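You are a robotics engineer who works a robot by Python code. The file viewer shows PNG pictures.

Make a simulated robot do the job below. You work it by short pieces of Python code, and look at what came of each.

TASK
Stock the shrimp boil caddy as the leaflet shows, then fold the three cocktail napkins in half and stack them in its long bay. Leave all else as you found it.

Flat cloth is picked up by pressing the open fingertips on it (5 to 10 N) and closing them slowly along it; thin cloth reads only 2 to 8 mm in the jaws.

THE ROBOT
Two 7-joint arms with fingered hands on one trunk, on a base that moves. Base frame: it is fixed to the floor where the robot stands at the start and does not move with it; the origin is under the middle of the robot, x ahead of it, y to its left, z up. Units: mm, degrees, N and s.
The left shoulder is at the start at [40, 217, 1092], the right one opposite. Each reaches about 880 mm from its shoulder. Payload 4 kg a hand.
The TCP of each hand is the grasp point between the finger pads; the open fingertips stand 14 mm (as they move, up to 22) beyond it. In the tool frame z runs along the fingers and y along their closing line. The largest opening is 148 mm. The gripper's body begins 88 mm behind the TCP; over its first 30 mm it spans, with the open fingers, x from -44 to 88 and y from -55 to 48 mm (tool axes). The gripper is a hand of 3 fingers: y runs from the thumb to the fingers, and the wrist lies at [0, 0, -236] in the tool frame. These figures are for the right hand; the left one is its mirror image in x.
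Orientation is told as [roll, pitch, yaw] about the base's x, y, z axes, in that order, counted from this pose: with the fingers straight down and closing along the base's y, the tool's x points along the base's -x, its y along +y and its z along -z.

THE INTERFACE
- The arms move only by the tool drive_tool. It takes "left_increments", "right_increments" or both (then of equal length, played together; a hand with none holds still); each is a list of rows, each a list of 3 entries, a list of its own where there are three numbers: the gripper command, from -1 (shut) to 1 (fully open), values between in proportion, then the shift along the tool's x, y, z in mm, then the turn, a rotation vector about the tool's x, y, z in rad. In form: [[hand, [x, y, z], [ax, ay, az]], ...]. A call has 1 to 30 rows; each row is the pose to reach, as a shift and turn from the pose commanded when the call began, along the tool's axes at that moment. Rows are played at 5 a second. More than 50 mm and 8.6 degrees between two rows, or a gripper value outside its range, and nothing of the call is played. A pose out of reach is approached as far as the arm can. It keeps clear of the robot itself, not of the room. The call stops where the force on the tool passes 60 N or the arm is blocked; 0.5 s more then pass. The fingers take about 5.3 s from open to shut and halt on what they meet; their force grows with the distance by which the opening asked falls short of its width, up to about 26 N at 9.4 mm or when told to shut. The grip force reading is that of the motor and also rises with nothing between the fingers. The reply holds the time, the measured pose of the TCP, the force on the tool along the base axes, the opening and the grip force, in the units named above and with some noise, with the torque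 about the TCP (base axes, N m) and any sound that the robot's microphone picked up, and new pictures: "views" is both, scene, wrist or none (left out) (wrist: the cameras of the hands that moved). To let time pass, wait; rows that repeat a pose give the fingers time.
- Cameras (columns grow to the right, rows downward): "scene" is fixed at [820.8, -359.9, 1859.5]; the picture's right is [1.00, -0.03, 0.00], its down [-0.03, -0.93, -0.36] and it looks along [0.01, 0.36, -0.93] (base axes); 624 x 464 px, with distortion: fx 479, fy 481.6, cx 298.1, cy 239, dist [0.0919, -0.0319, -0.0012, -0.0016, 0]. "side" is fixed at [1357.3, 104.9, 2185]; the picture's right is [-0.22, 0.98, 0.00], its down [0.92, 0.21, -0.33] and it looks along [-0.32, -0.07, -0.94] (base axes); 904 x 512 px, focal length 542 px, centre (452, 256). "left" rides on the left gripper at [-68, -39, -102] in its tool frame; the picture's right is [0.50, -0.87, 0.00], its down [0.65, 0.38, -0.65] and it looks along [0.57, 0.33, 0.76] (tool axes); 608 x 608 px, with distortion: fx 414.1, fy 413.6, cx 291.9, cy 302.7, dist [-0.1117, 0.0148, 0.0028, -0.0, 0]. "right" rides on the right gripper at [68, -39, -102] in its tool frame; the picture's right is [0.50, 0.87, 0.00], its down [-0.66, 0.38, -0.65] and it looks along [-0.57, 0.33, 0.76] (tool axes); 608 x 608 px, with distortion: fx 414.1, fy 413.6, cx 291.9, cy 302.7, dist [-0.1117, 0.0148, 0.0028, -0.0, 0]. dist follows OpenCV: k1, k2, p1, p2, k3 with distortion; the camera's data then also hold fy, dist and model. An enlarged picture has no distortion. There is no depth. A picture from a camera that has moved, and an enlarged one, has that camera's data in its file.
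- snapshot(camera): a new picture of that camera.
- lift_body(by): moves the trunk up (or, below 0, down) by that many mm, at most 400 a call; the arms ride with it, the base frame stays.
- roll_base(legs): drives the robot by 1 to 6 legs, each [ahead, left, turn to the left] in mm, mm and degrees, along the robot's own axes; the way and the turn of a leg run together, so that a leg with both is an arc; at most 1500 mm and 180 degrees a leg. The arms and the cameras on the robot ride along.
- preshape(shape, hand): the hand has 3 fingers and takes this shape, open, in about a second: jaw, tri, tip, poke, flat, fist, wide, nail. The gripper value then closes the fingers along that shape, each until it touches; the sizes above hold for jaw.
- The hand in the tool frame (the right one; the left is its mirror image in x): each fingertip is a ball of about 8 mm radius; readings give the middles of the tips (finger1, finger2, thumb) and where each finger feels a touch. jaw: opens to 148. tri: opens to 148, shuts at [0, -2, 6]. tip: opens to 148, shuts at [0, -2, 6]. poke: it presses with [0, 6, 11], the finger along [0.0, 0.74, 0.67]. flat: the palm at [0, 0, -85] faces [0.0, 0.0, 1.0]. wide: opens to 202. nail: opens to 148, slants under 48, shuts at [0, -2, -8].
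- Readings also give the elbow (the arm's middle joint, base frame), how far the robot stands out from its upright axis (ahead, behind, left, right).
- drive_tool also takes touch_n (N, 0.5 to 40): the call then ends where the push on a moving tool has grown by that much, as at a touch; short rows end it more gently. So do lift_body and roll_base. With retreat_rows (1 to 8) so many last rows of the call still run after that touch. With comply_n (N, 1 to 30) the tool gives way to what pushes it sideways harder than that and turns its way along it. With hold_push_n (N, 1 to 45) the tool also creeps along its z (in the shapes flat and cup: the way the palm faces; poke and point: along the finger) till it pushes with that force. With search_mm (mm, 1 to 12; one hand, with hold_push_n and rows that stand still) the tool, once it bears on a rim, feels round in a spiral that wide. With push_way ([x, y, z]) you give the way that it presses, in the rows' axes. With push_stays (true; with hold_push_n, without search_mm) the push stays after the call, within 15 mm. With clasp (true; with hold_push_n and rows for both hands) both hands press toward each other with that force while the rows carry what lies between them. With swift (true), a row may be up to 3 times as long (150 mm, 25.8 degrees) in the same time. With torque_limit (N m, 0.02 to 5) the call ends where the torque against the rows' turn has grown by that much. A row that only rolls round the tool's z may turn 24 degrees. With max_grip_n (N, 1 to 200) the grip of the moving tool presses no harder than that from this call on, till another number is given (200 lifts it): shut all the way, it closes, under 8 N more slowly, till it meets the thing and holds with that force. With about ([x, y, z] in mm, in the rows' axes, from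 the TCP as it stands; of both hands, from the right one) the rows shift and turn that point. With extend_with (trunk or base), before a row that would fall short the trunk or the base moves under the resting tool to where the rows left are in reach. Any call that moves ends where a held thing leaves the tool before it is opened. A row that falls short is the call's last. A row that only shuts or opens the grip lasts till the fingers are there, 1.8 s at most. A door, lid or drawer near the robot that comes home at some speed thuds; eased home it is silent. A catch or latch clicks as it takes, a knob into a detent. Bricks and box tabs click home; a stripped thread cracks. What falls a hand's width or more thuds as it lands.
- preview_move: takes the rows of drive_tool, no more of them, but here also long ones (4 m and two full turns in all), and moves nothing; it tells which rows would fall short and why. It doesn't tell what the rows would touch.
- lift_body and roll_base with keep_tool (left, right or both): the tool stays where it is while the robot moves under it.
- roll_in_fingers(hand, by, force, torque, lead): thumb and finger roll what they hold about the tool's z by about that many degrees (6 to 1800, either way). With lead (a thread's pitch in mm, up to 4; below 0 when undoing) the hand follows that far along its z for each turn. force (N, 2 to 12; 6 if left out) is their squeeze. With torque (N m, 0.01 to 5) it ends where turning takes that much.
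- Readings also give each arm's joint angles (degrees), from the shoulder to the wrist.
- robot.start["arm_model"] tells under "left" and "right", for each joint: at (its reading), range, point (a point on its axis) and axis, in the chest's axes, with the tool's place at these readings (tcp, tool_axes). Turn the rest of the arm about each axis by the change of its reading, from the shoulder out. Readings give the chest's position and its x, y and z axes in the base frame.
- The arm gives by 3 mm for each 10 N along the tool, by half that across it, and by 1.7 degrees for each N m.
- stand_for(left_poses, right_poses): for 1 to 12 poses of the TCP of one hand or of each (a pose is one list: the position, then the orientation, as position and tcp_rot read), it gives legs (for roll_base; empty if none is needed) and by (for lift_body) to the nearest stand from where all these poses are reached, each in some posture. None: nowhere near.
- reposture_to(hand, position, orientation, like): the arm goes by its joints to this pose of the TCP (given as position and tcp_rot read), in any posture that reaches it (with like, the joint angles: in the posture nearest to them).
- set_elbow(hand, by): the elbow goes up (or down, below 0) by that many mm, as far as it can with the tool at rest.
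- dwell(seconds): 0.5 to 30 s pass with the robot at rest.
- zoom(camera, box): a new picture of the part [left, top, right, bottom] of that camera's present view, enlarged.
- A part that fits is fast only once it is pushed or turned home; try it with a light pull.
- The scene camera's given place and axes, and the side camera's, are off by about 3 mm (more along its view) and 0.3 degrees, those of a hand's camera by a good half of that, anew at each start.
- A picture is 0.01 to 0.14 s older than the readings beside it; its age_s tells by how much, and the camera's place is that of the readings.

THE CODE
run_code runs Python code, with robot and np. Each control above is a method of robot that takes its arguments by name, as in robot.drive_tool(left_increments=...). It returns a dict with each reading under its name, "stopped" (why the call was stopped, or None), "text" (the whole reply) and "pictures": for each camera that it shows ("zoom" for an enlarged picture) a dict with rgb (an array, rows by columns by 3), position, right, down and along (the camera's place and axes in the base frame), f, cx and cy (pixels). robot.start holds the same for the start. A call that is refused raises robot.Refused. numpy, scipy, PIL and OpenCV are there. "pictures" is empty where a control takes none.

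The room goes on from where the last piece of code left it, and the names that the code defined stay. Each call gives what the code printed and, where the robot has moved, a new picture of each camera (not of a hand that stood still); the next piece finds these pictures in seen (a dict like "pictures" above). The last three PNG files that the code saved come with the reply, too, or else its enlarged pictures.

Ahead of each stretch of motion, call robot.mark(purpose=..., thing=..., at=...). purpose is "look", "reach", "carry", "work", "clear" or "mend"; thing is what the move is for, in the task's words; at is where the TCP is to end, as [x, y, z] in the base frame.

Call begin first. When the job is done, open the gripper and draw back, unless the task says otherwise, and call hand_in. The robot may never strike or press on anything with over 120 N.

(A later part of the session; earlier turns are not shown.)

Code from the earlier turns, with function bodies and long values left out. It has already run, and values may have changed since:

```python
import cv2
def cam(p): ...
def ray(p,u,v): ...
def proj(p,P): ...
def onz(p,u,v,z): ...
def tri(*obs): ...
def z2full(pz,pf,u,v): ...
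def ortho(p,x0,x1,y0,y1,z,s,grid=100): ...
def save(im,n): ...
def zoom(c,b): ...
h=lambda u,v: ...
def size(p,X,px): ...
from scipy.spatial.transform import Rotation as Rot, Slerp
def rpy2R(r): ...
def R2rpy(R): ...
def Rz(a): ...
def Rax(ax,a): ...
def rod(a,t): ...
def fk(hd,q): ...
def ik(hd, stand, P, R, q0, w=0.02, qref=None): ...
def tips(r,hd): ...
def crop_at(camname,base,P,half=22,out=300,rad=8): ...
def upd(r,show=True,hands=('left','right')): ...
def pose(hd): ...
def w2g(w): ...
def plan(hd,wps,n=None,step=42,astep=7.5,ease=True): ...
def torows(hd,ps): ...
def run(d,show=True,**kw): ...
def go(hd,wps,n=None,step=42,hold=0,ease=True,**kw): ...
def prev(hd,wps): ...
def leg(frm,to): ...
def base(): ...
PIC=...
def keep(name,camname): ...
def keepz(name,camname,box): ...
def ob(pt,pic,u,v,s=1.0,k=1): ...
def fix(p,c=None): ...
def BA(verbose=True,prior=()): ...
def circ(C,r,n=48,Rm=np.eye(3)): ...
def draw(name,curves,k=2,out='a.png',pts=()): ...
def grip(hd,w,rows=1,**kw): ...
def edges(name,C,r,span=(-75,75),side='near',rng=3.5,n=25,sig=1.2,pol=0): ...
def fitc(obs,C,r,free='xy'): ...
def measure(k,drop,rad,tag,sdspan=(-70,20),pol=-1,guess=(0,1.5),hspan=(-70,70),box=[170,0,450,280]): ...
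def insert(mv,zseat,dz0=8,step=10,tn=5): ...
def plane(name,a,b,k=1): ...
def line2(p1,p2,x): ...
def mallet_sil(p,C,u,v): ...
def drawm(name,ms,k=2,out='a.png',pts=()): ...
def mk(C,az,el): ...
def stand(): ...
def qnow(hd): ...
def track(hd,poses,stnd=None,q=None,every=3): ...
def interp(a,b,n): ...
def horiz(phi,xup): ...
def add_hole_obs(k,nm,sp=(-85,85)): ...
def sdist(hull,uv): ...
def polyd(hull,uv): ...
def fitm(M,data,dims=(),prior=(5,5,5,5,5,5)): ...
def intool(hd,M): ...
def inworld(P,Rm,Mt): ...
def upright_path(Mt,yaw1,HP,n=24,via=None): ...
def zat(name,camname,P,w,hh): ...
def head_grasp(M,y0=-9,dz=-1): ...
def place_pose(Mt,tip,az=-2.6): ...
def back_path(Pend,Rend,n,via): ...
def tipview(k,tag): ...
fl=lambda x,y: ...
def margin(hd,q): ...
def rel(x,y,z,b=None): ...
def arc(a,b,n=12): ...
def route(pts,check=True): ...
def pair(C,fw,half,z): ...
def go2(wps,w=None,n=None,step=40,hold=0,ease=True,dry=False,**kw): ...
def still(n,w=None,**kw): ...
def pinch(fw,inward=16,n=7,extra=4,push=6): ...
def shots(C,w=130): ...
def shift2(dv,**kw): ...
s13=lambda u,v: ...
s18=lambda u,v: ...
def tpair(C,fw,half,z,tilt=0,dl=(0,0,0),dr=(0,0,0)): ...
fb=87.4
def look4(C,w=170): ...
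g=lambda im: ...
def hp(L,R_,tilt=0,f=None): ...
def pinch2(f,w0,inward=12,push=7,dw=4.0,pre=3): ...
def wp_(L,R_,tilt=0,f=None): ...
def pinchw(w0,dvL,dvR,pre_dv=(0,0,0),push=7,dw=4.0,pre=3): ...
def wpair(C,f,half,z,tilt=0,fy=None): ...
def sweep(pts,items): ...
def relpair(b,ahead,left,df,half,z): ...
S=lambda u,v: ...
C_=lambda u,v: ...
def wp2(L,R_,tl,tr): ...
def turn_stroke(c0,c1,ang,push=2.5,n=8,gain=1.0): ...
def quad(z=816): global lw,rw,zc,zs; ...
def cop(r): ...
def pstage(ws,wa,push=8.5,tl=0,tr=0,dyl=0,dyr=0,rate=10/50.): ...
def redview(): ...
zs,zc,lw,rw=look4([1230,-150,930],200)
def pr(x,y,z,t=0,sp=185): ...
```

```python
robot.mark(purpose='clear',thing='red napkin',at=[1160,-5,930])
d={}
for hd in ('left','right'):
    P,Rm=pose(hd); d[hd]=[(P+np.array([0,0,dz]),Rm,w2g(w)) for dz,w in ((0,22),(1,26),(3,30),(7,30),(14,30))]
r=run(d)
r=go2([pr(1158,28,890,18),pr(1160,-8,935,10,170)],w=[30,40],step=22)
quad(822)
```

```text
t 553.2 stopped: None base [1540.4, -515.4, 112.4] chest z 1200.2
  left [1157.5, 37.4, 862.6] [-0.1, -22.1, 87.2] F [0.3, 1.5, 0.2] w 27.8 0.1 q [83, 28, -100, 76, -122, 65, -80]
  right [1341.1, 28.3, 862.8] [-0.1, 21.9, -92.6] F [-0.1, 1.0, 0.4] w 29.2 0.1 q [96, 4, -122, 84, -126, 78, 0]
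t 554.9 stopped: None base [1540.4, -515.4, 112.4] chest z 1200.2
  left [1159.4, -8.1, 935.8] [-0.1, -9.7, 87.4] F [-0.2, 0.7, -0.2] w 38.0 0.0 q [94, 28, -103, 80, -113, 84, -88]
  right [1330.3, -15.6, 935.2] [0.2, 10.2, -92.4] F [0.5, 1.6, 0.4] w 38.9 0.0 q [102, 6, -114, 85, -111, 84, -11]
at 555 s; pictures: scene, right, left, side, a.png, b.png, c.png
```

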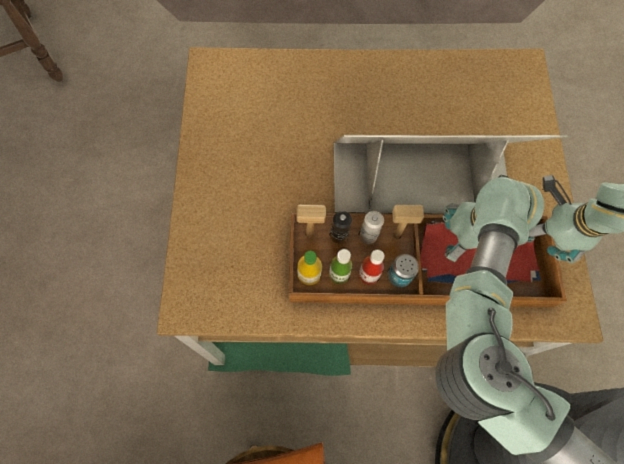

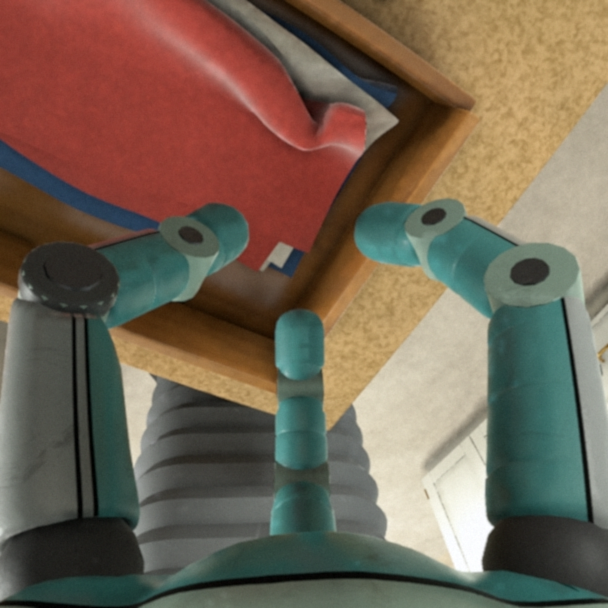

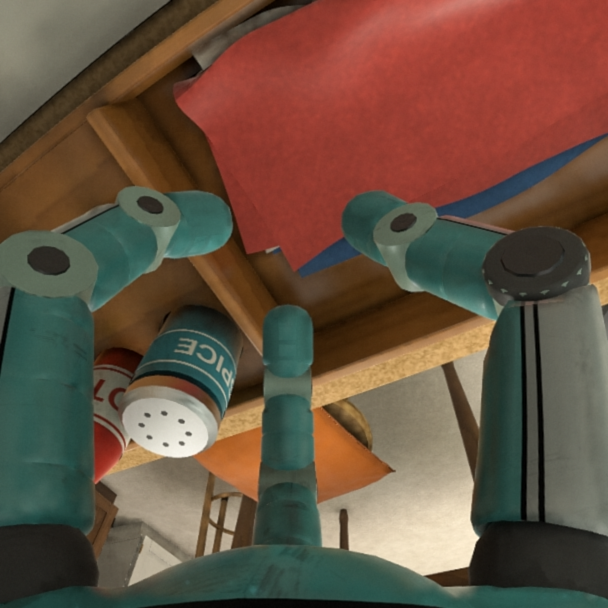

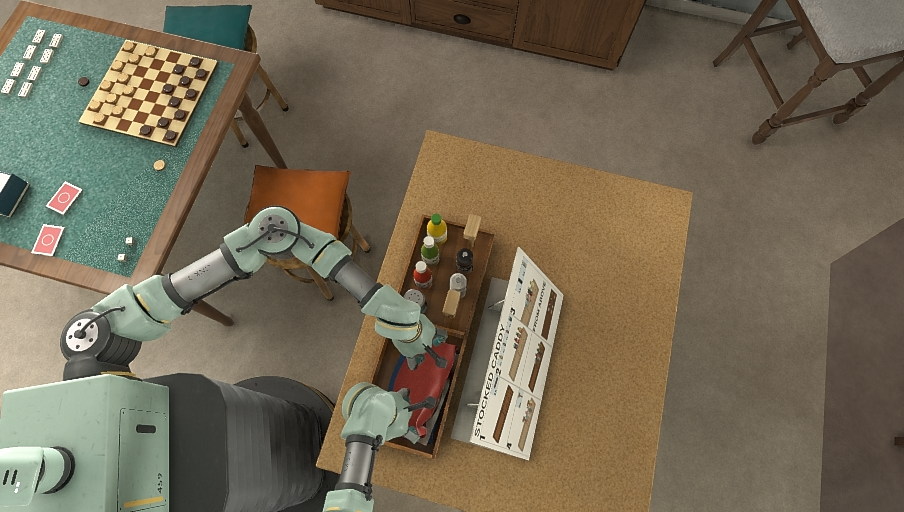

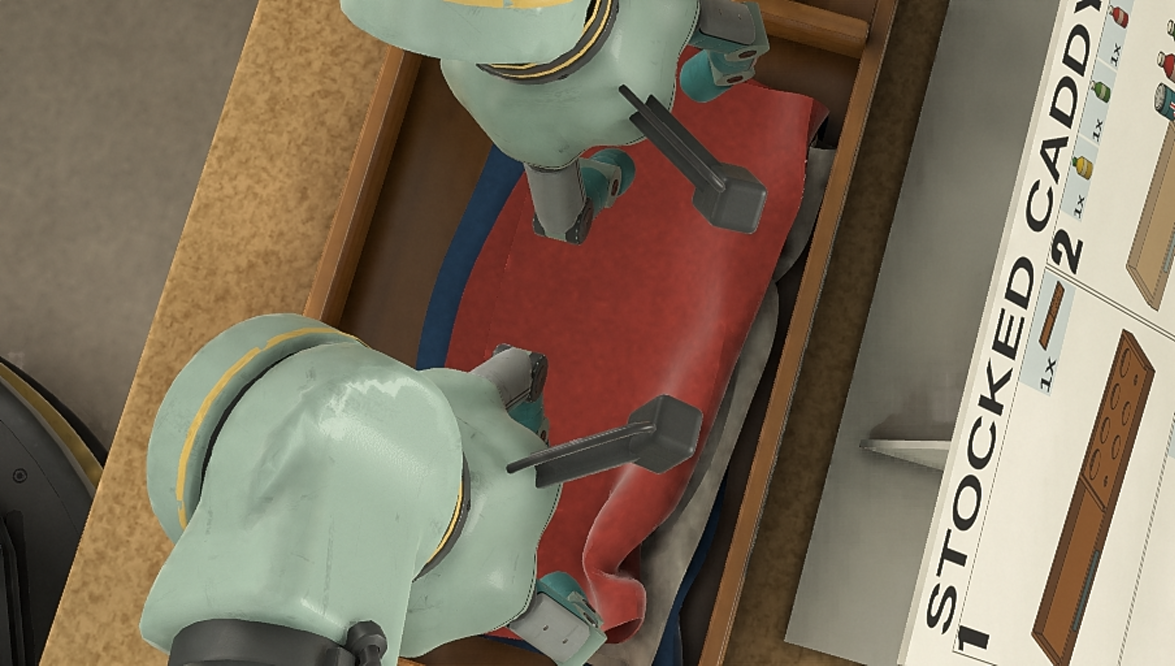

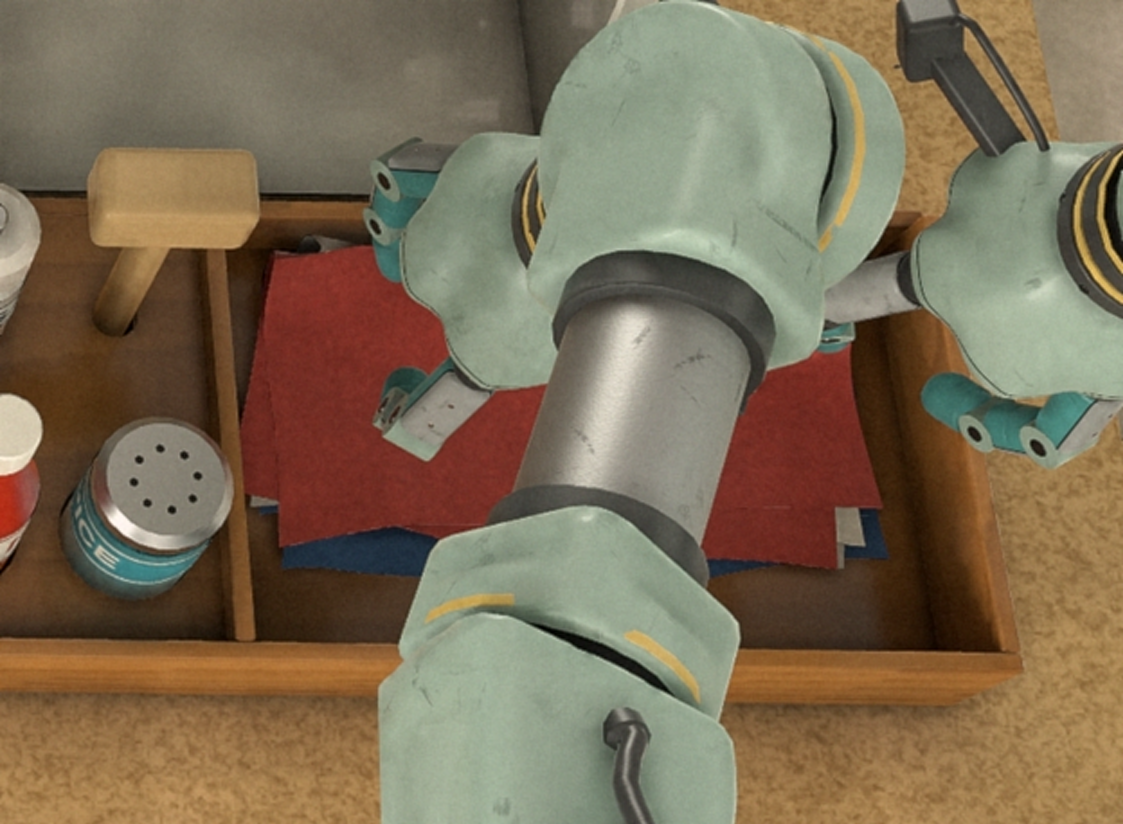

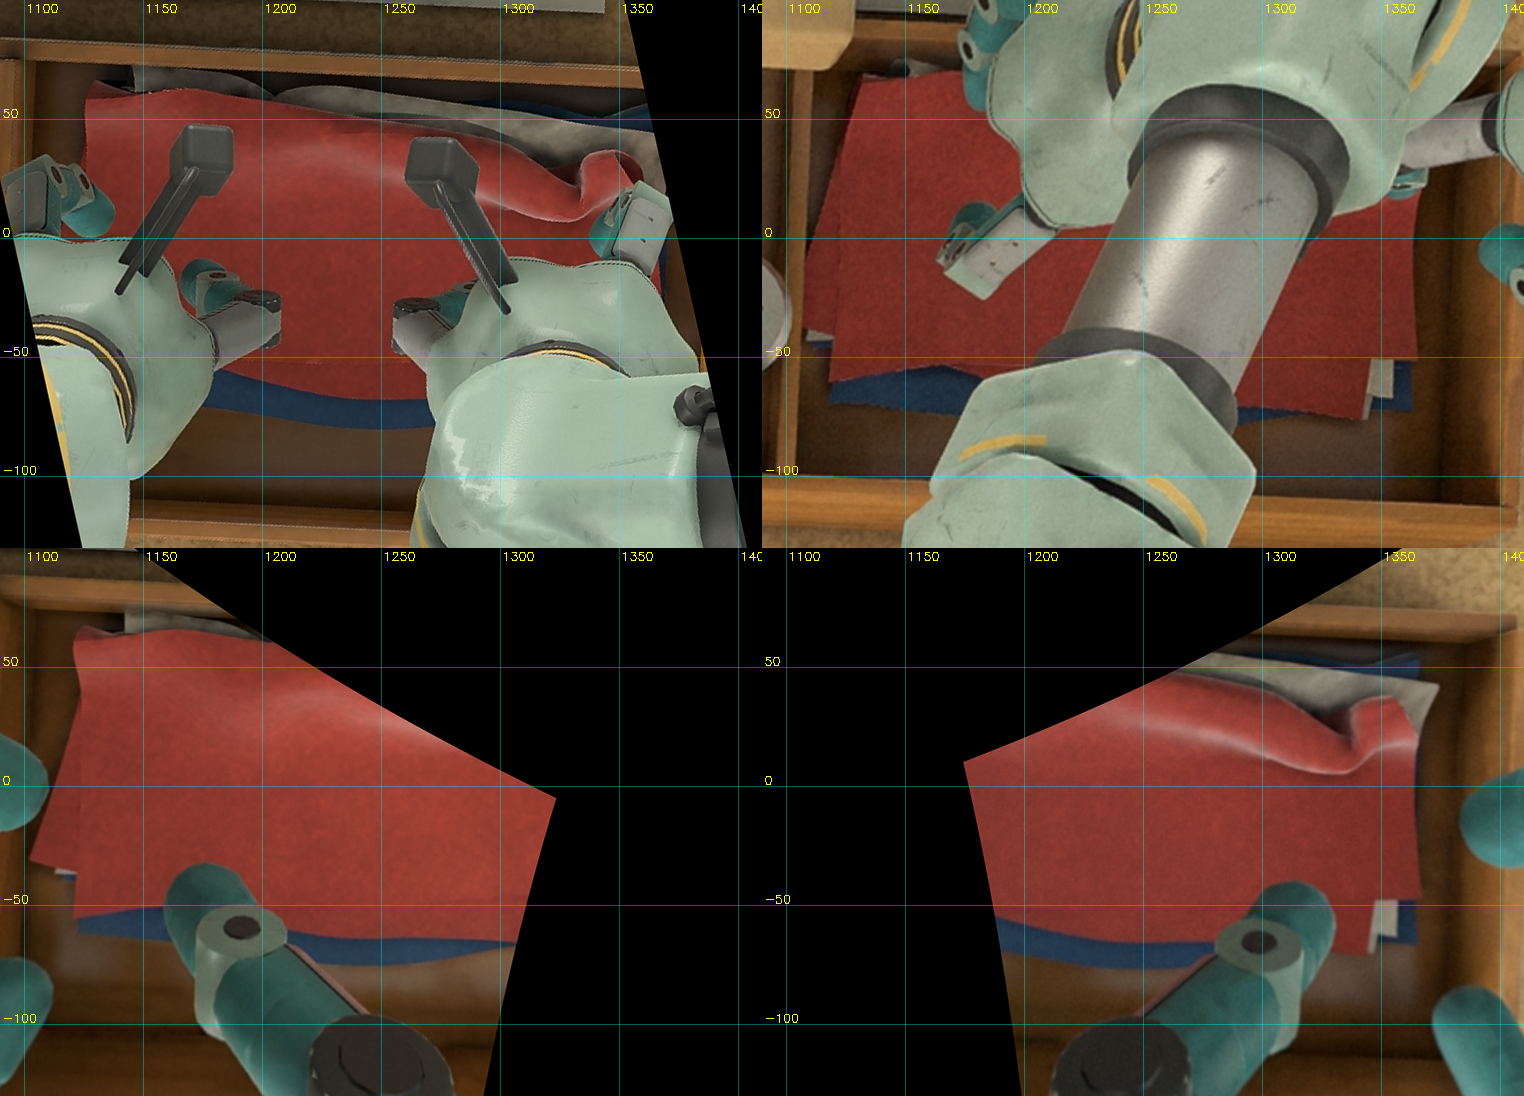

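```python
keepz('lz','left',[130,0,450,320]); keepz('rz','right',[130,0,430,300])
zat('zs3','side',[1160,20,830],80,60); zat('zc3','scene',[1160,20,830],90,68)
lz,rz,zs3,zc3=[fix(PIC[k]) for k in ('lz','rz','zs3','zc3')]
save(np.hstack([g(lz['rgb']),g(rz['rgb'])]),'a.png')
save(g(zs3['rgb']),'b.png'); save(g(zc3['rgb']),'c.png')
print(lz['rgb'].shape,zs3['rgb'].shape,zc3['rgb'].shape)
```

```text
(608, 608, 3) (512, 904, 3) (458, 624, 3)
at 555 s; pictures: a.png, b.png, c.png
```

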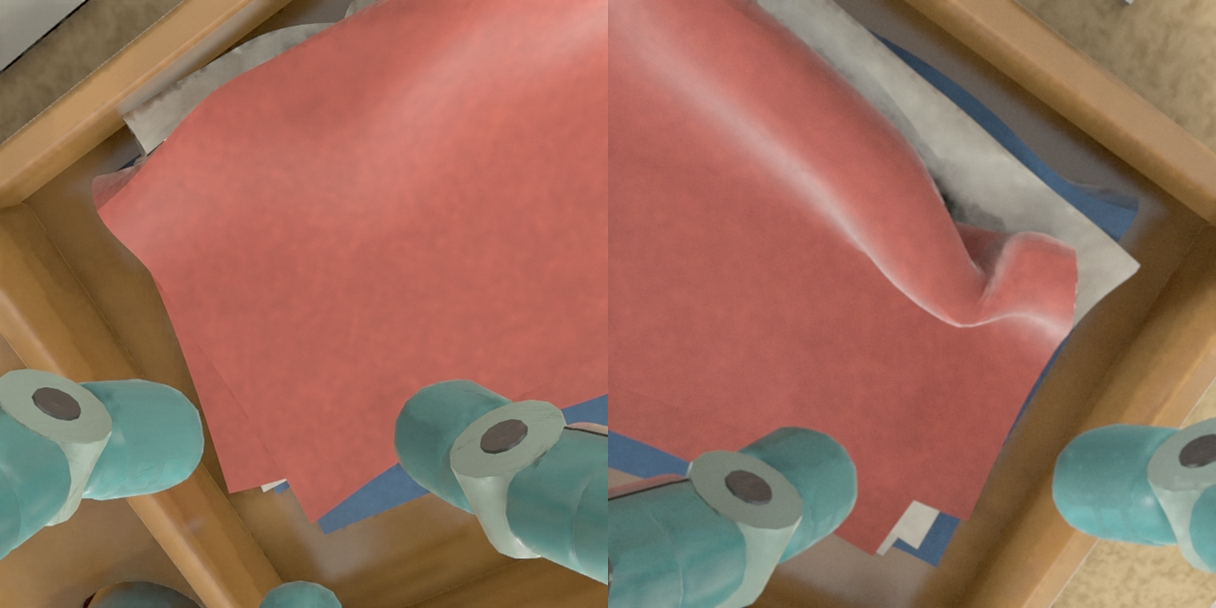

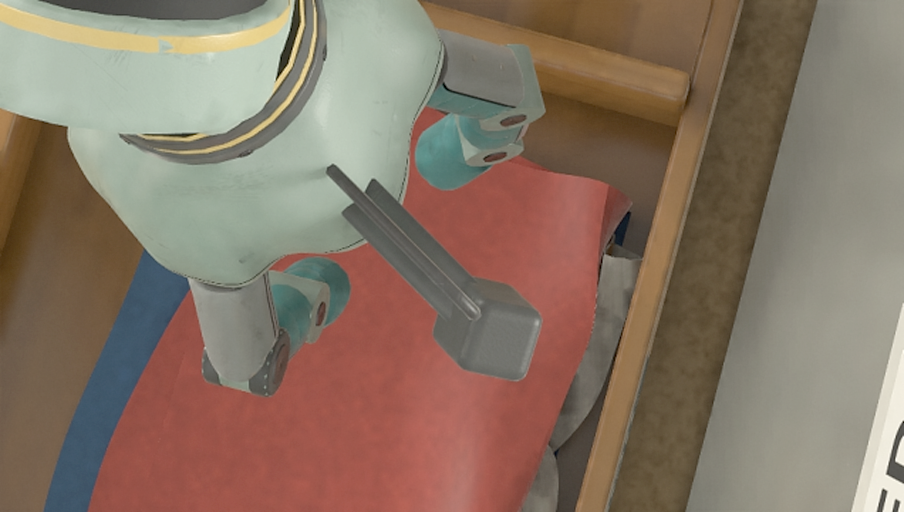

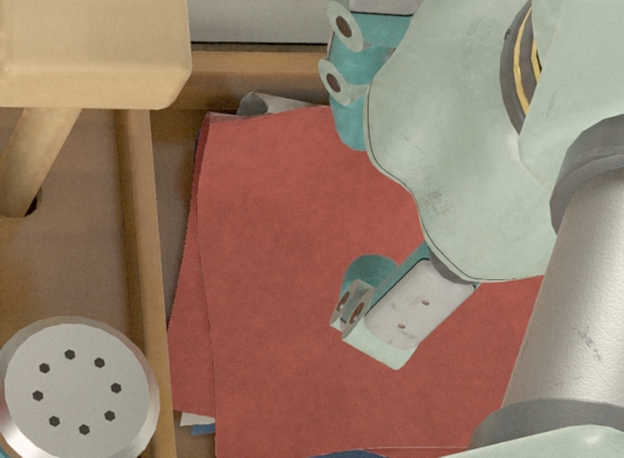

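```python
zat('zs4','side',[1310,0,830],80,60); zat('zc4','scene',[1330,-30,830],90,68); zat('zs5','side',[1235,0,830],80,60)
keepz('lz2','left',[288,0,608,320]); keepz('rz2','right',[0,0,300,300])
zs4,zc4,zs5,lz2,rz2=[fix(PIC[k]) for k in ('zs4','zc4','zs5','lz2','rz2')]
def hp_(im):
    f=im.astype(np.float32); red=((f[...,0]>1.7*f[...,1])&(f[...,0]>50)).astype(np.float32)
    y=np.log(f[...,0]+5); m=cv2.erode(red,np.ones((5,5)))
    lo=cv2.GaussianBlur(y*m,(0,0),6)/(cv2.GaussianBlur(m,(0,0),6)+1e-4); hi=cv2.GaussianBlur(y*m,(0,0),1.2)/(cv2.GaussianBlur(m,(0,0),1.2)+1e-4)
    return np.clip(hi-lo,-.03,.03)*m,m
def sweepz(pa,pb,x0,x1,y0,y1,zr=np.arange(810,856,1.0),s=0.5,sig=12):
    out=[]
    for z in zr:
        a,ma=hp_(ortho(pa,x0,x1,y0,y1,z,s,grid=0)); b,mb=hp_(ortho(pb,x0,x1,y0,y1,z,s,grid=0)); m=ma*mb
        G=lambda v:cv2.GaussianBlur(v*m,(0,0),sig)
        out.append(G(a*b)/np.sqrt(G(a*a)*G(b*b)+1e-12)*(G(np.ones_like(a))>0.45))
    out=np.array(out); return zr[out.argmax(0)],out.max(0)
def table(Z,C,x0,x1,y0,y1,s=0.5,st=10):
    xs=np.arange(x0+5,x1,st); print('      '+' '.join('%5d'%x for x in xs))
    for y in np.arange(y1-5,y0,-st):
        v=int((y1-y)/s); print('%5d '%y+' '.join(('%5d'%Z[v,int((x-x0)/s)] if C[v,int((x-x0)/s)]>0.5 else '    .') for x in xs))
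for nm,pa,pb,box in (('lz-zc',lz,zc3,(1105,1225,-65,75)),('lz-zs',lz,zs3,(1105,1225,-65,75)),('lz2-rz2',lz2,rz2,(1175,1335,-75,65)),('rz-zc',rz,zc4,(1255,1375,-85,55))):
    Z,C=sweepz(pa,pb,*box); print(nm); table(Z,C,*box)
```

```text
lz-zc
       1110  1120  1130  1140  1150  1160  1170  1180  1190  1200  1210  1220
   70     .     .     .     .     .     .     .     .     .     .     .     .
   60     .     .     .   832     .     .     .     .     .     .     .     .
   50     .     .     .     .     .     .     .     .     .     .     .     .
   40     .     .     .     .     .     .     .     .     .     .     .     .
   30     .     .     .     .     .     .     .     .     .     .     .     .
   20     .     .     .     .     .     .     .     .     .     .     .     .
   10     .   821     .     .     .     .     .     .     .     .     .     .
    0     .     .     .     .     .     .     .     .     .     .     .     .
  -10     .     .     .     .     .     .     .     .     .     .     .     .
  -20     .     .     .     .     .     .     .     .     .     .     .     .
  -30     .     .     .     .     .     .     .     .     .     .     .     .
  -40     .   819   819     .     .     .     .     .     .     .     .     .
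  -50     .     .     .     .     .     .     .     .     .     .     .     .
  -60     .     .     .     .     .     .     .     .     .     .     .     .
lz-zs
       1110  1120  1130  1140  1150  1160  1170  1180  1190  1200  1210  1220
   70     .     .     .     .     .     .     .     .     .     .     .     .
   60     .     .     .   838   842     .     .     .     .     .     .     .
   50     .     .   838   842     .     .     .     .     .     .   832     .
   40     .     .   837   839     .     .     .     .     .     .     .   824
   30     .     .   836   838   845   854     .     .     .     .   810   810
   20     .     .     .   840   845   855     .     .     .     .   810   810
   10     .     .     .     .     .     .     .     .     .     .     .     .
    0     .     .     .     .     .     .     .     .     .     .     .     .
  -10     .     .     .     .     .     .     .     .     .     .     .     .
  -20     .     .     .     .     .     .     .     .     .     .     .     .
  -30     .     .     .     .     .     .     .     .     .     .     .     .
  -40     .     .     .     .     .     .     .     .     .     .     .     .
  -50     .     .     .     .     .     .     .     .     .     .     .     .
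  -60     .     .     .     .     .     .     .     .     .     .     .     .
lz2-rz2
       1180  1190  1200  1210  1220  1230  1240  1250  1260  1270  1280  1290  1300  1310  1320  1330
   60     .     .     .     .     .     .     .     .     .     .     .     .     .     .     .     .
   50     .     .     .     .     .     .     .     .     .     .     .     .     .     .     .     .
   40     .     .     .     .     .     .     .     .     .     .     .     .     .     .     .     .
   30     .     .     .     .     .     .     .     .     .     .     .     .     .     .     .     .
   20     .     .     .     .     .     .     .     .   847   842     .     .     .     .     .     .
   10     .     .     .     .     .     .     .     .     .     .     .     .     .     .     .     .
    0     .     .     .     .     .     .     .     .     .     .     .     .   810   810     .     .
  -10     .   810     .     .     .   810   810     .     .     .   810   810   810   810     .     .
  -20     .     .     .     .   810   810   810     .     .   810   810   810   810   810     .     .
  -30   810   810     .     .   810   810   810   810   810   810   810   810   810   810   810     .
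  -40     .   810   810     .   810   810   810   810   810   810   810   810   810   810   810     .
  -50     .     .     .   810   810     .   810   810   810   810     .     .     .     .     .     .
  -60     .     .     .     .   810   810     .   810     .     .     .     .     .     .     .     .
  -70     .     .     .     .     .     .     .     .     .     .     .     .     .     .     .     .
rz-zc
       1260  1270  1280  1290  1300  1310  1320  1330  1340  1350  1360  1370
   50     .     .     .     .     .     .     .     .     .     .     .     .
   40     .     .     .     .     .     .     .     .     .     .     .     .
   30     .     .     .     .     .     .     .     .     .     .     .     .
   20     .     .     .     .     .     .     .     .     .     .     .     .
   10     .     .     .     .     .     .     .     .     .   822   822     .
    0     .     .     .     .     .     .     .   817   818     .     .     .
  -10     .     .     .     .     .     .   816   817   817   818     .     .
  -20     .     .     .     .     .     .   817   817   818   818     .     .
  -30     .     .     .     .     .   817   817   817   818   818     .     .
  -40     .     .     .     .     .     .   817   818   818   818     .     .
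  -50     .     .     .     .     .     .     .     .   818   818     .     .
  -60     .     .     .     .     .     .     .     .   817     .     .     .
  -70     .     .     .     .     .     .     .     .   815     .     .     .
  -80     .     .     .     .     .     .     .     .     .     .     .     .
at 555 s; pictures: 759_zoom.png, 760_zoom.png, 761_zoom.png
```

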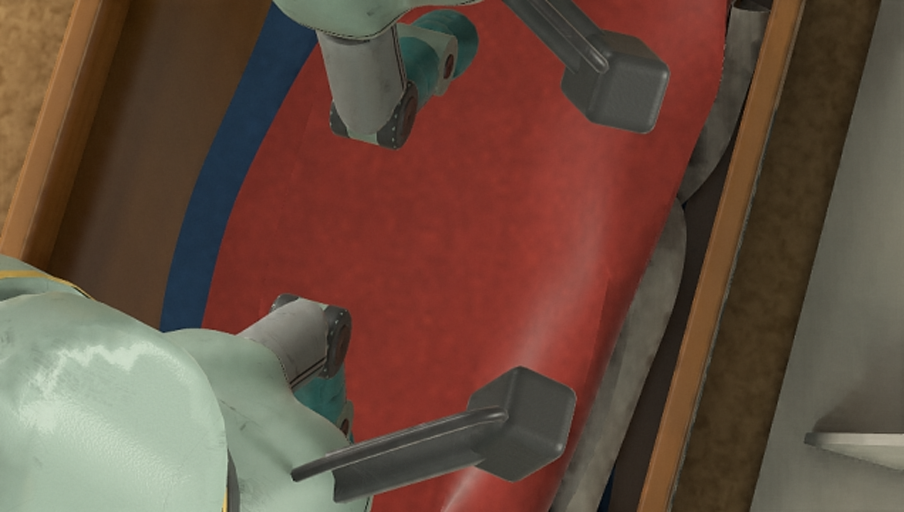

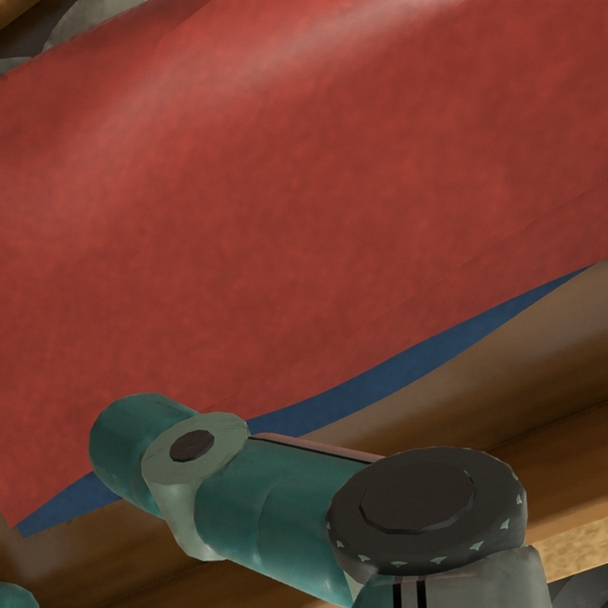

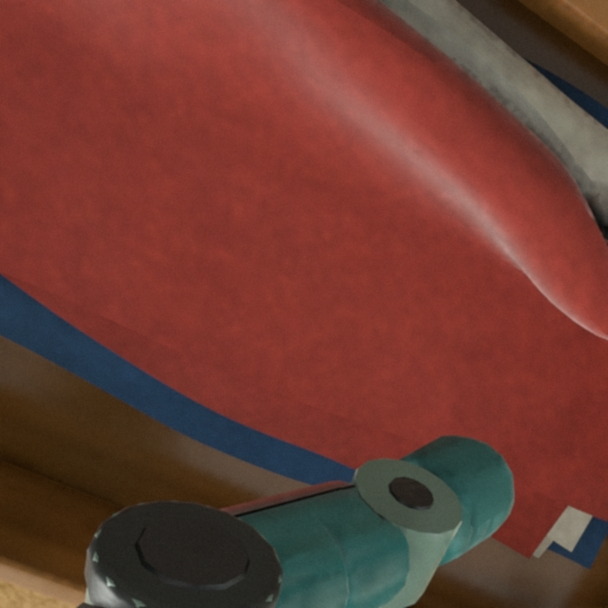

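```python
print(r['right_fingertips'])
fd=65.6; ud=np.array([np.cos(np.radians(fd)),np.sin(np.radians(fd)),0]); ld=np.array([-ud[1],ud[0],0])
def tipx(w): return 31.3+(w-55.7)*0.43
def deal(w,pin,tp,tt=8):
    Rm=wp_([0,0,0],[0,0,0],0,fd)['right'][1]
    Rm=Rot.from_rotvec(-np.radians(tp)*ld).as_matrix()@Rot.from_rotvec(np.radians(tt)*ud).as_matrix()@Rm
    x=tipx(w); P=np.array(pin,float)-Rm@np.array([-x,x*0.585,6])
    return P,Rm,w
PIN=np.array([1312,-68,824.0])
P,Rm,w=deal(52,PIN,2.5); x=tipx(52)
print(P,[ (P+Rm@np.array(v)).round(1) for v in ([-x,x*.585,6],[x,x*.585,6],[0,-x*1.15,6])])
robot.mark(purpose='reach',thing='red napkin',at=[float(v) for v in P.round()])
a=deal(52,PIN+[0,3,45],2.5); b_=deal(52,PIN+[0,0,8],2.5)
r=go('right',[a,b_],step=20,hold=2)
print(r['right_fingertips'],r['right_wrist_torque'],r['right_mean force']); rA=r
quad(817)
```

```text
[[23.8, 14.0, 5.6], [-23.9, 14.5, 6.6], [-0.2, -27.8, 5.9]]
[1309.2  -34.5  833.6] [array([1312.,  -68.,  824.]), array([1336.5,  -13.9,  826.6]), array([1277.6,  -20.2,  832.5])]
t 556.8 stopped: None base [1540.4, -515.4, 112.4] chest z 1200.2
  right [1308.9, -35.3, 841.8] [-8.1, 2.2, -114.7] F [0.5, 0.6, 0.3] w 50.4 0.1 q [88, 7, -111, 83, -118, 75, 15]
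[[29.0, 16.2, 6.7], [-29.4, 16.4, 6.1], [0.0, -33.7, 5.6]] [-0.11, 0.1, 0.0] [0.36, 0.41, -0.14]
at 557 s; pictures: scene, right, side, a.png, b.png, c.png
```

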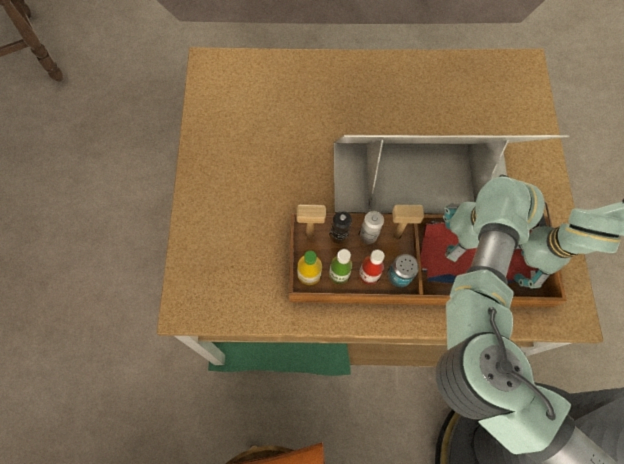

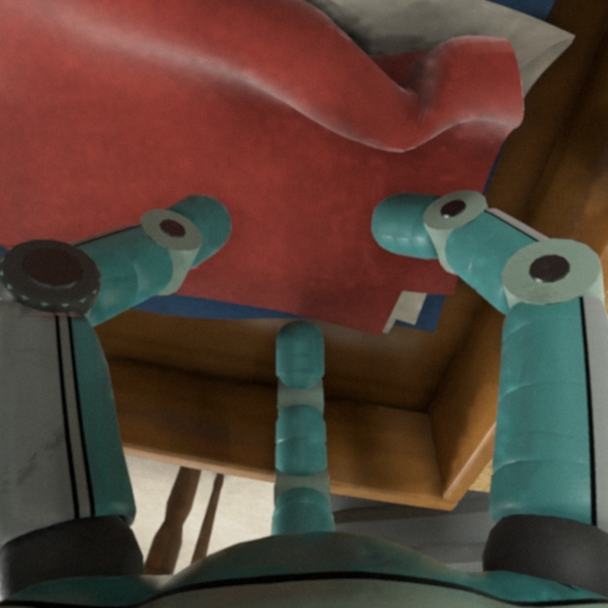

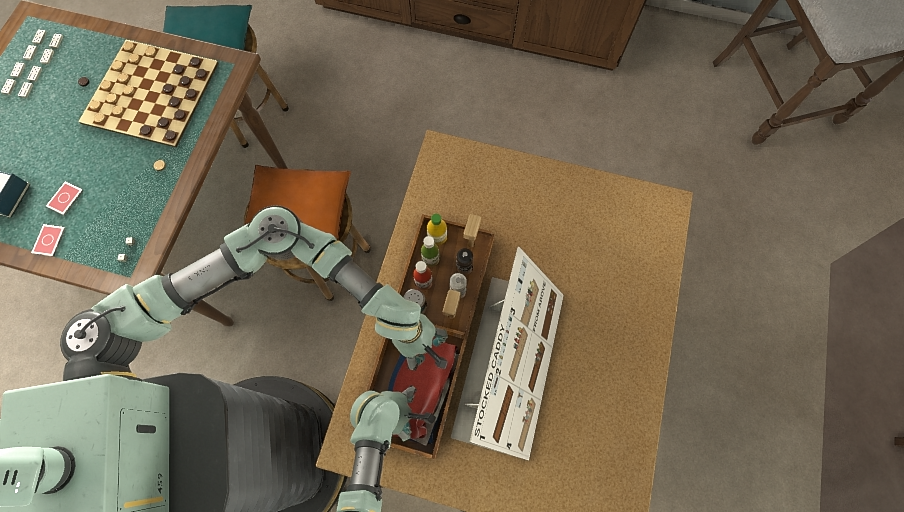

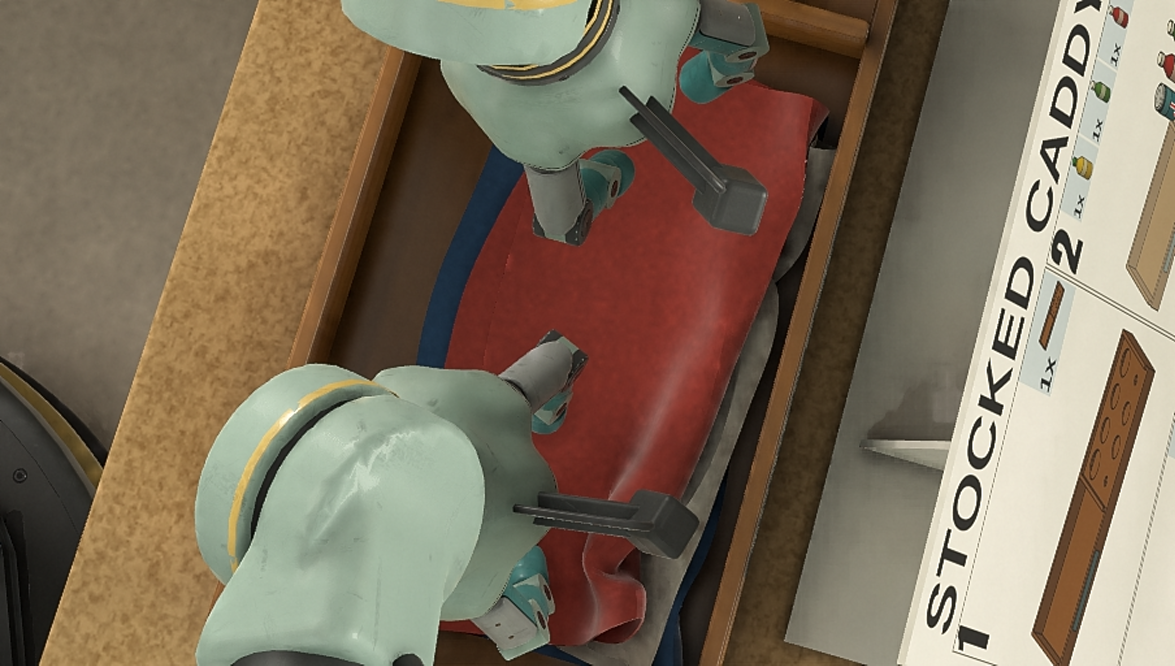

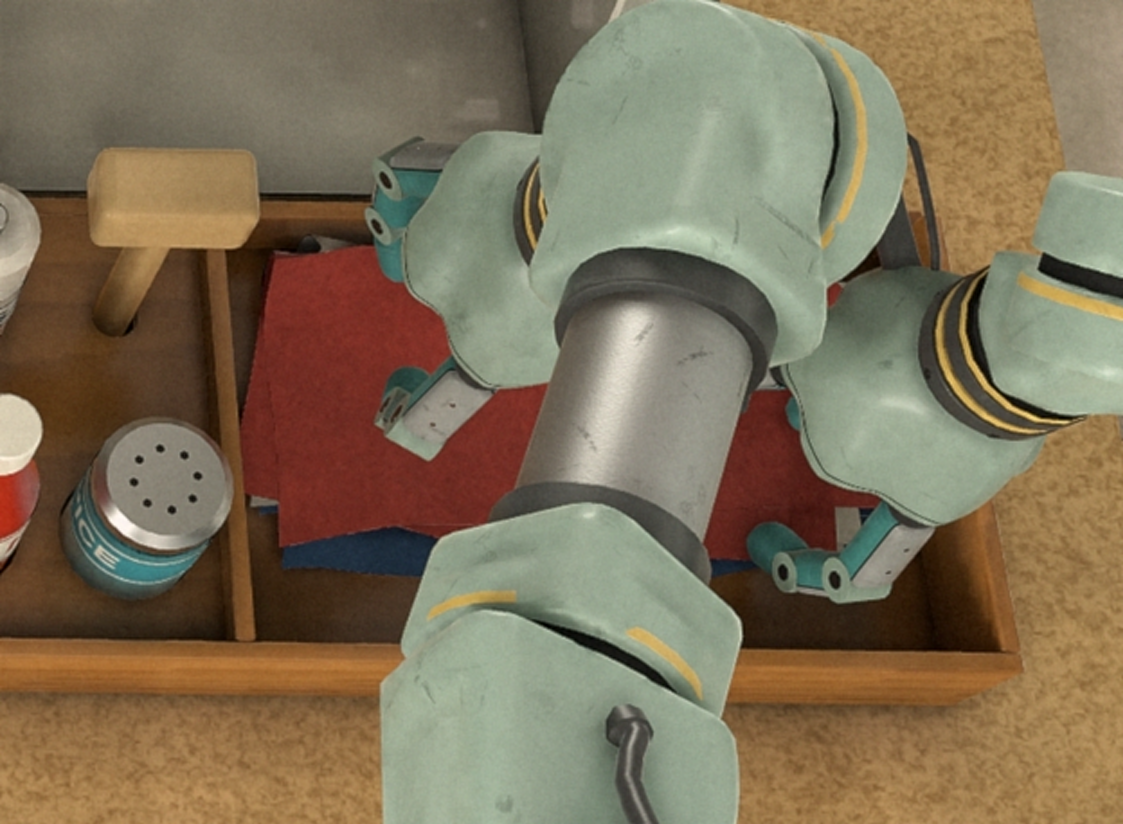

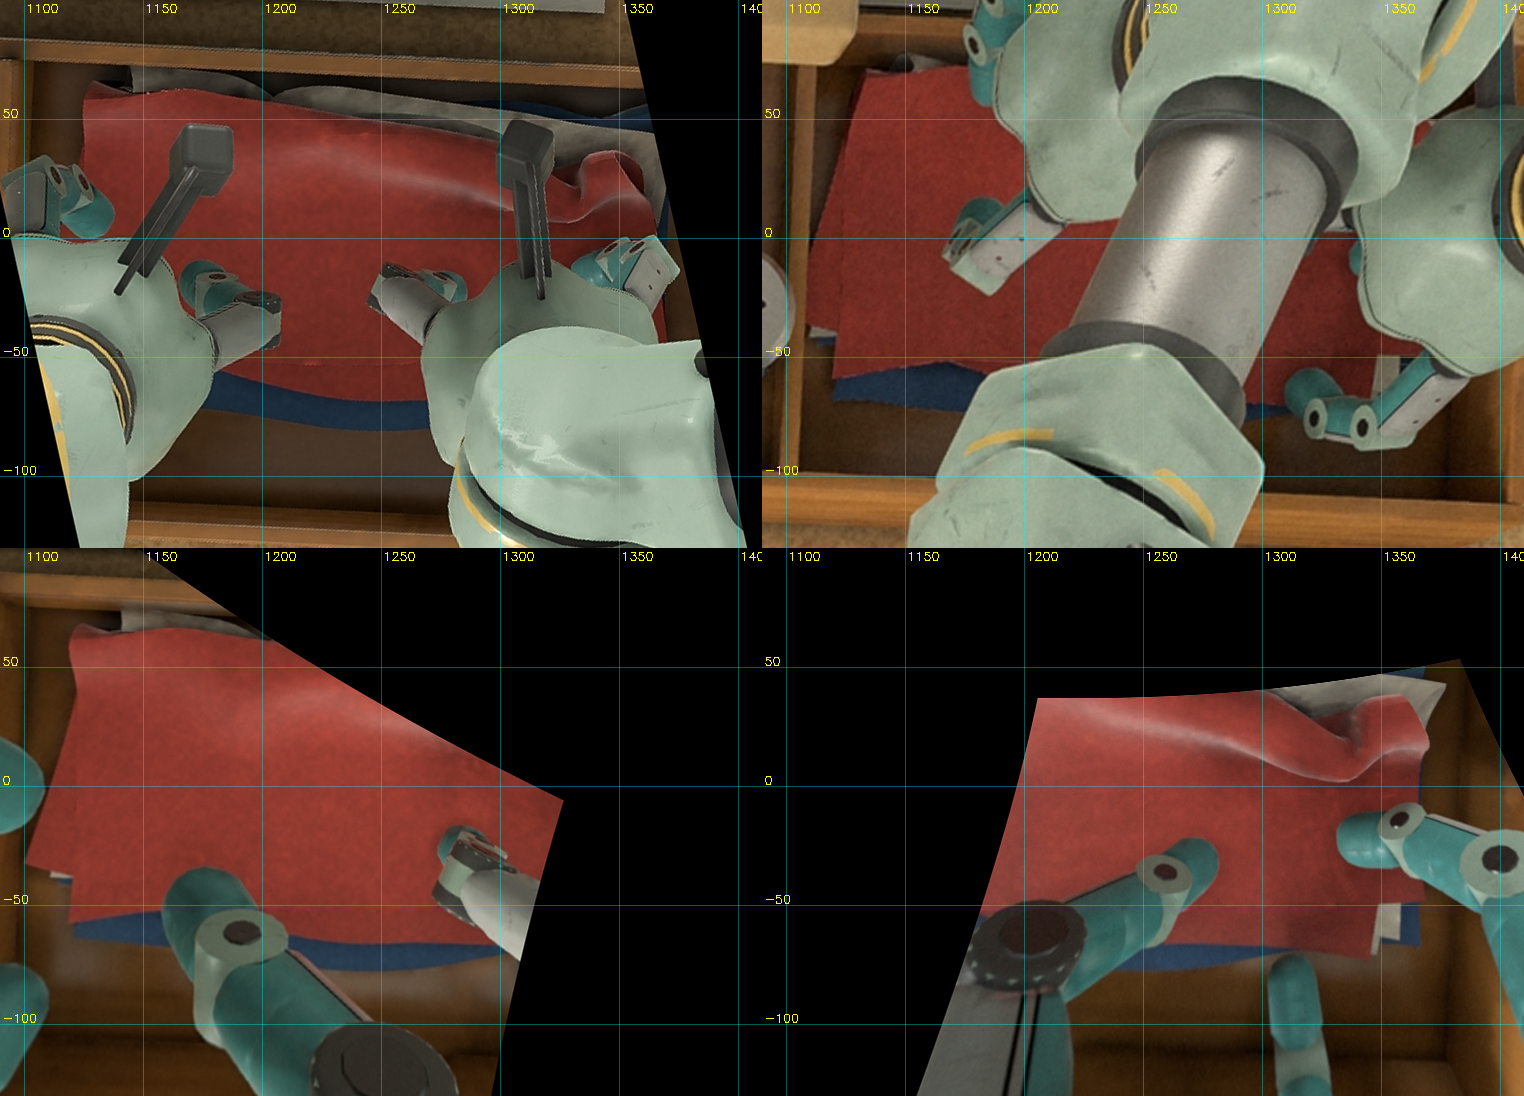

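```python
fd=67; ud=np.array([np.cos(np.radians(fd)),np.sin(np.radians(fd)),0]); ld=np.array([-ud[1],ud[0],0])
robot.mark(purpose='work',thing='red napkin',at=[1317,-39,832])
PIN=np.array([1320,-65.5,824.0])
r=go('right',[deal(52,PIN+[0,0,4],2.0),deal(52,PIN+[0,0,-5],2.0)],n=5,touch_n=3,ease=False)
P,Rm=pose('right'); print(r['right_fingertips'],r['right_wrist_torque'])
tips=[P+Rm@np.array(v) for v in r['right_fingertips']]; print(np.round(tips,1))
def rview(n='a.png'):
    keep('rw','right'); zat('zc4','scene',[1320,-40,820],80,60)
    a=ortho(fix(PIC['rw']),1230,1390,-105,55,816,0.25,grid=20); b=ortho(fix(PIC['zc4']),1230,1390,-105,55,816,0.25,grid=20)
    save(np.hstack([g(a),g(b)]),n)
rview('a.png')
```

```text
t 558.7 stopped: stopped in row 5 (right hand): the force on the tool changed by as much as was asked; the commanded pose now lies on the row's line, as far along as the tool got base [1540.4, -515.4, 112.4] chest z 1200.2
  right [1315.9, -31.6, 830.7] [-7.9, 2.2, -112.9] F [0.9, 0.6, 1.8] w 51.3 0.0 q [87, 8, -111, 82, -118, 74, 13]
[[30.3, 17.1, 5.7], [-29.4, 17.5, 6.1], [0.0, -33.7, 5.6]] [-0.05, 0.1, 0.02]
[[1342.7   -9.7  823.9]
 [1319.8  -64.8  821.1]
 [1284.5  -18.3  829.8]]
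at 559 s; pictures: scene, right, side, a.png
```

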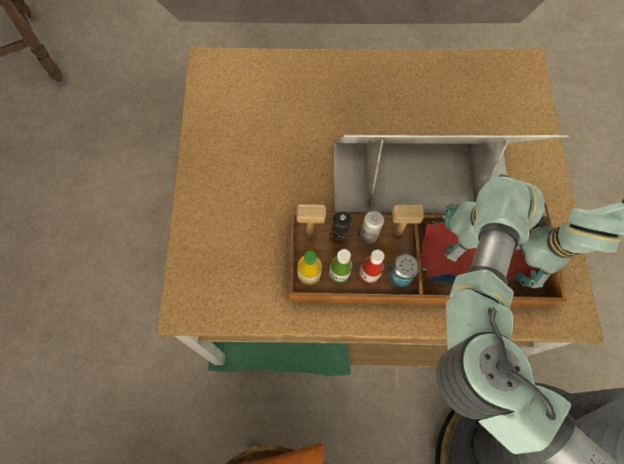

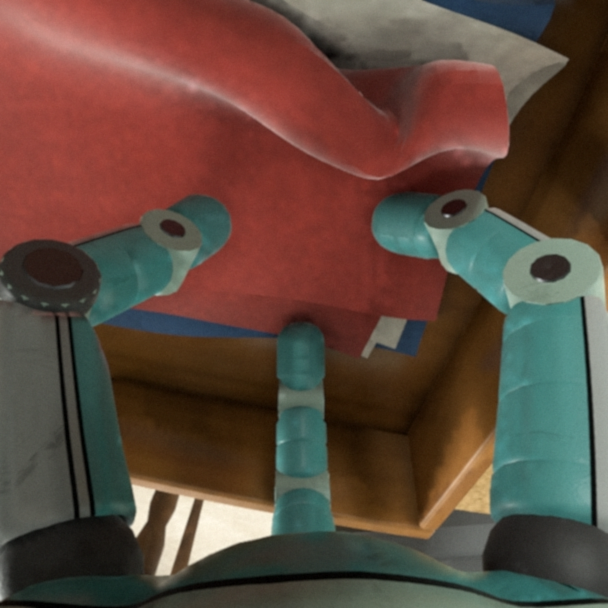

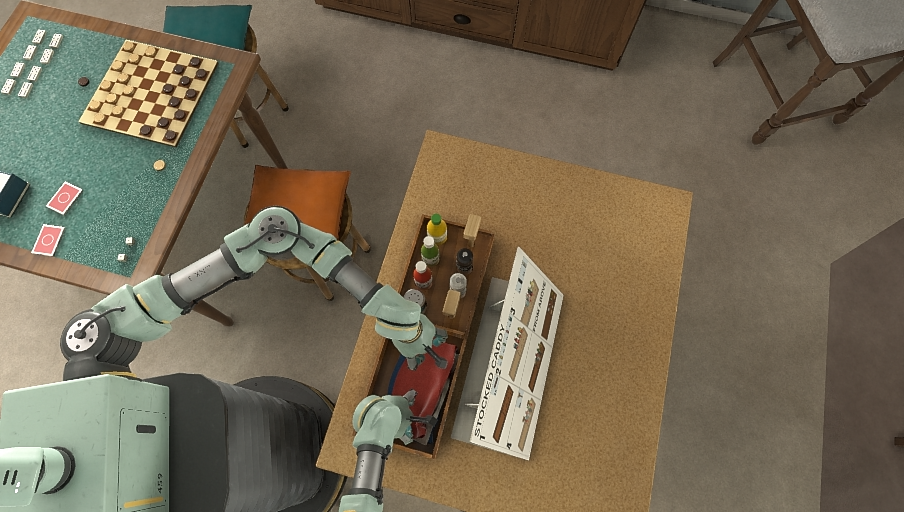

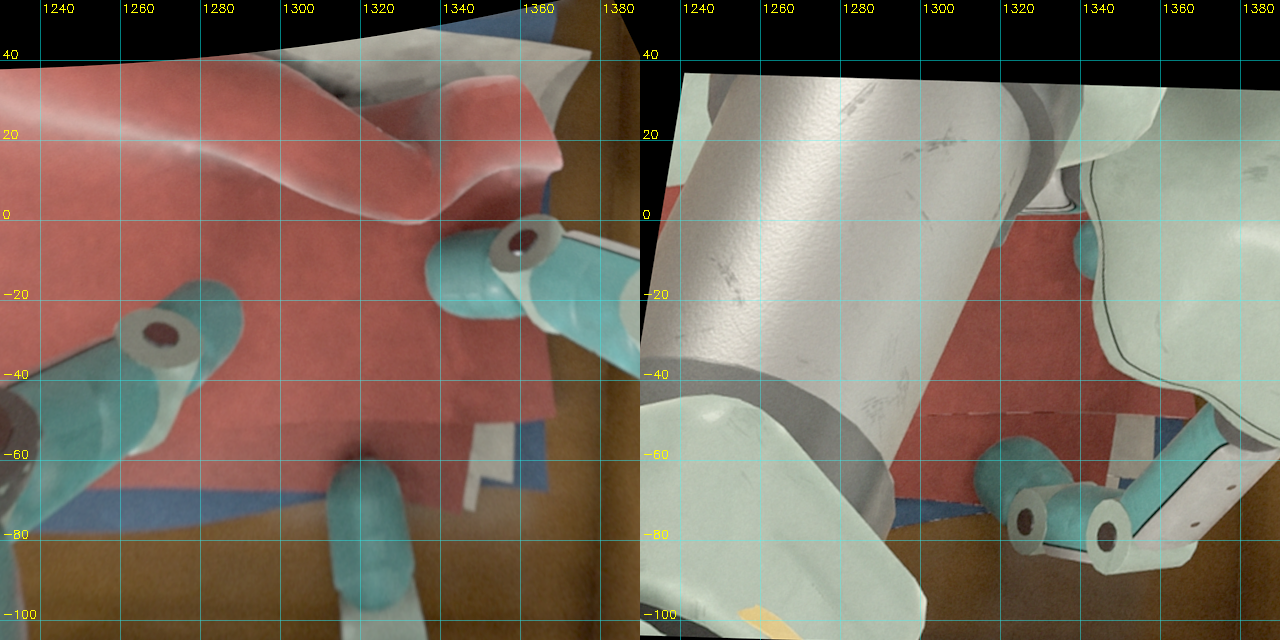

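```python
PIN=np.array([1320,-65.3,821.0])
rows=[deal(w,PIN,tp) for w,tp in ((52,2.0),(48.5,2.1),(45,2.3),(41.5,2.4),(38,2.6))]
r=run({'right':[(p,R_,w2g(w)) for p,R_,w in rows]},hold_push_n=3.5)
P,Rm=pose('right'); print(r['right_fingertips'],r['right_wrist_torque'])
tips=[P+Rm@np.array(v) for v in r['right_fingertips']]; print(np.round(tips,1))
rview('a.png')
```

```text
t 560.3 stopped: None base [1540.4, -515.4, 112.4] chest z 1200.2
  right [1317.0, -38.7, 829.4] [-8.0, 2.7, -112.8] F [0.0, 1.0, 1.4] w 39.1 0.1 q [87, 8, -112, 84, -119, 74, 15]
[[21.9, 13.7, 5.7], [-21.7, 12.9, 5.5], [0.0, -27.3, 5.9]] [-0.14, 0.07, 0.01]
[[1337.4  -23.2  822.9]
 [1319.8  -63.   821.1]
 [1291.4  -27.8  827.4]]
at 560 s; pictures: scene, right, side, a.png
```

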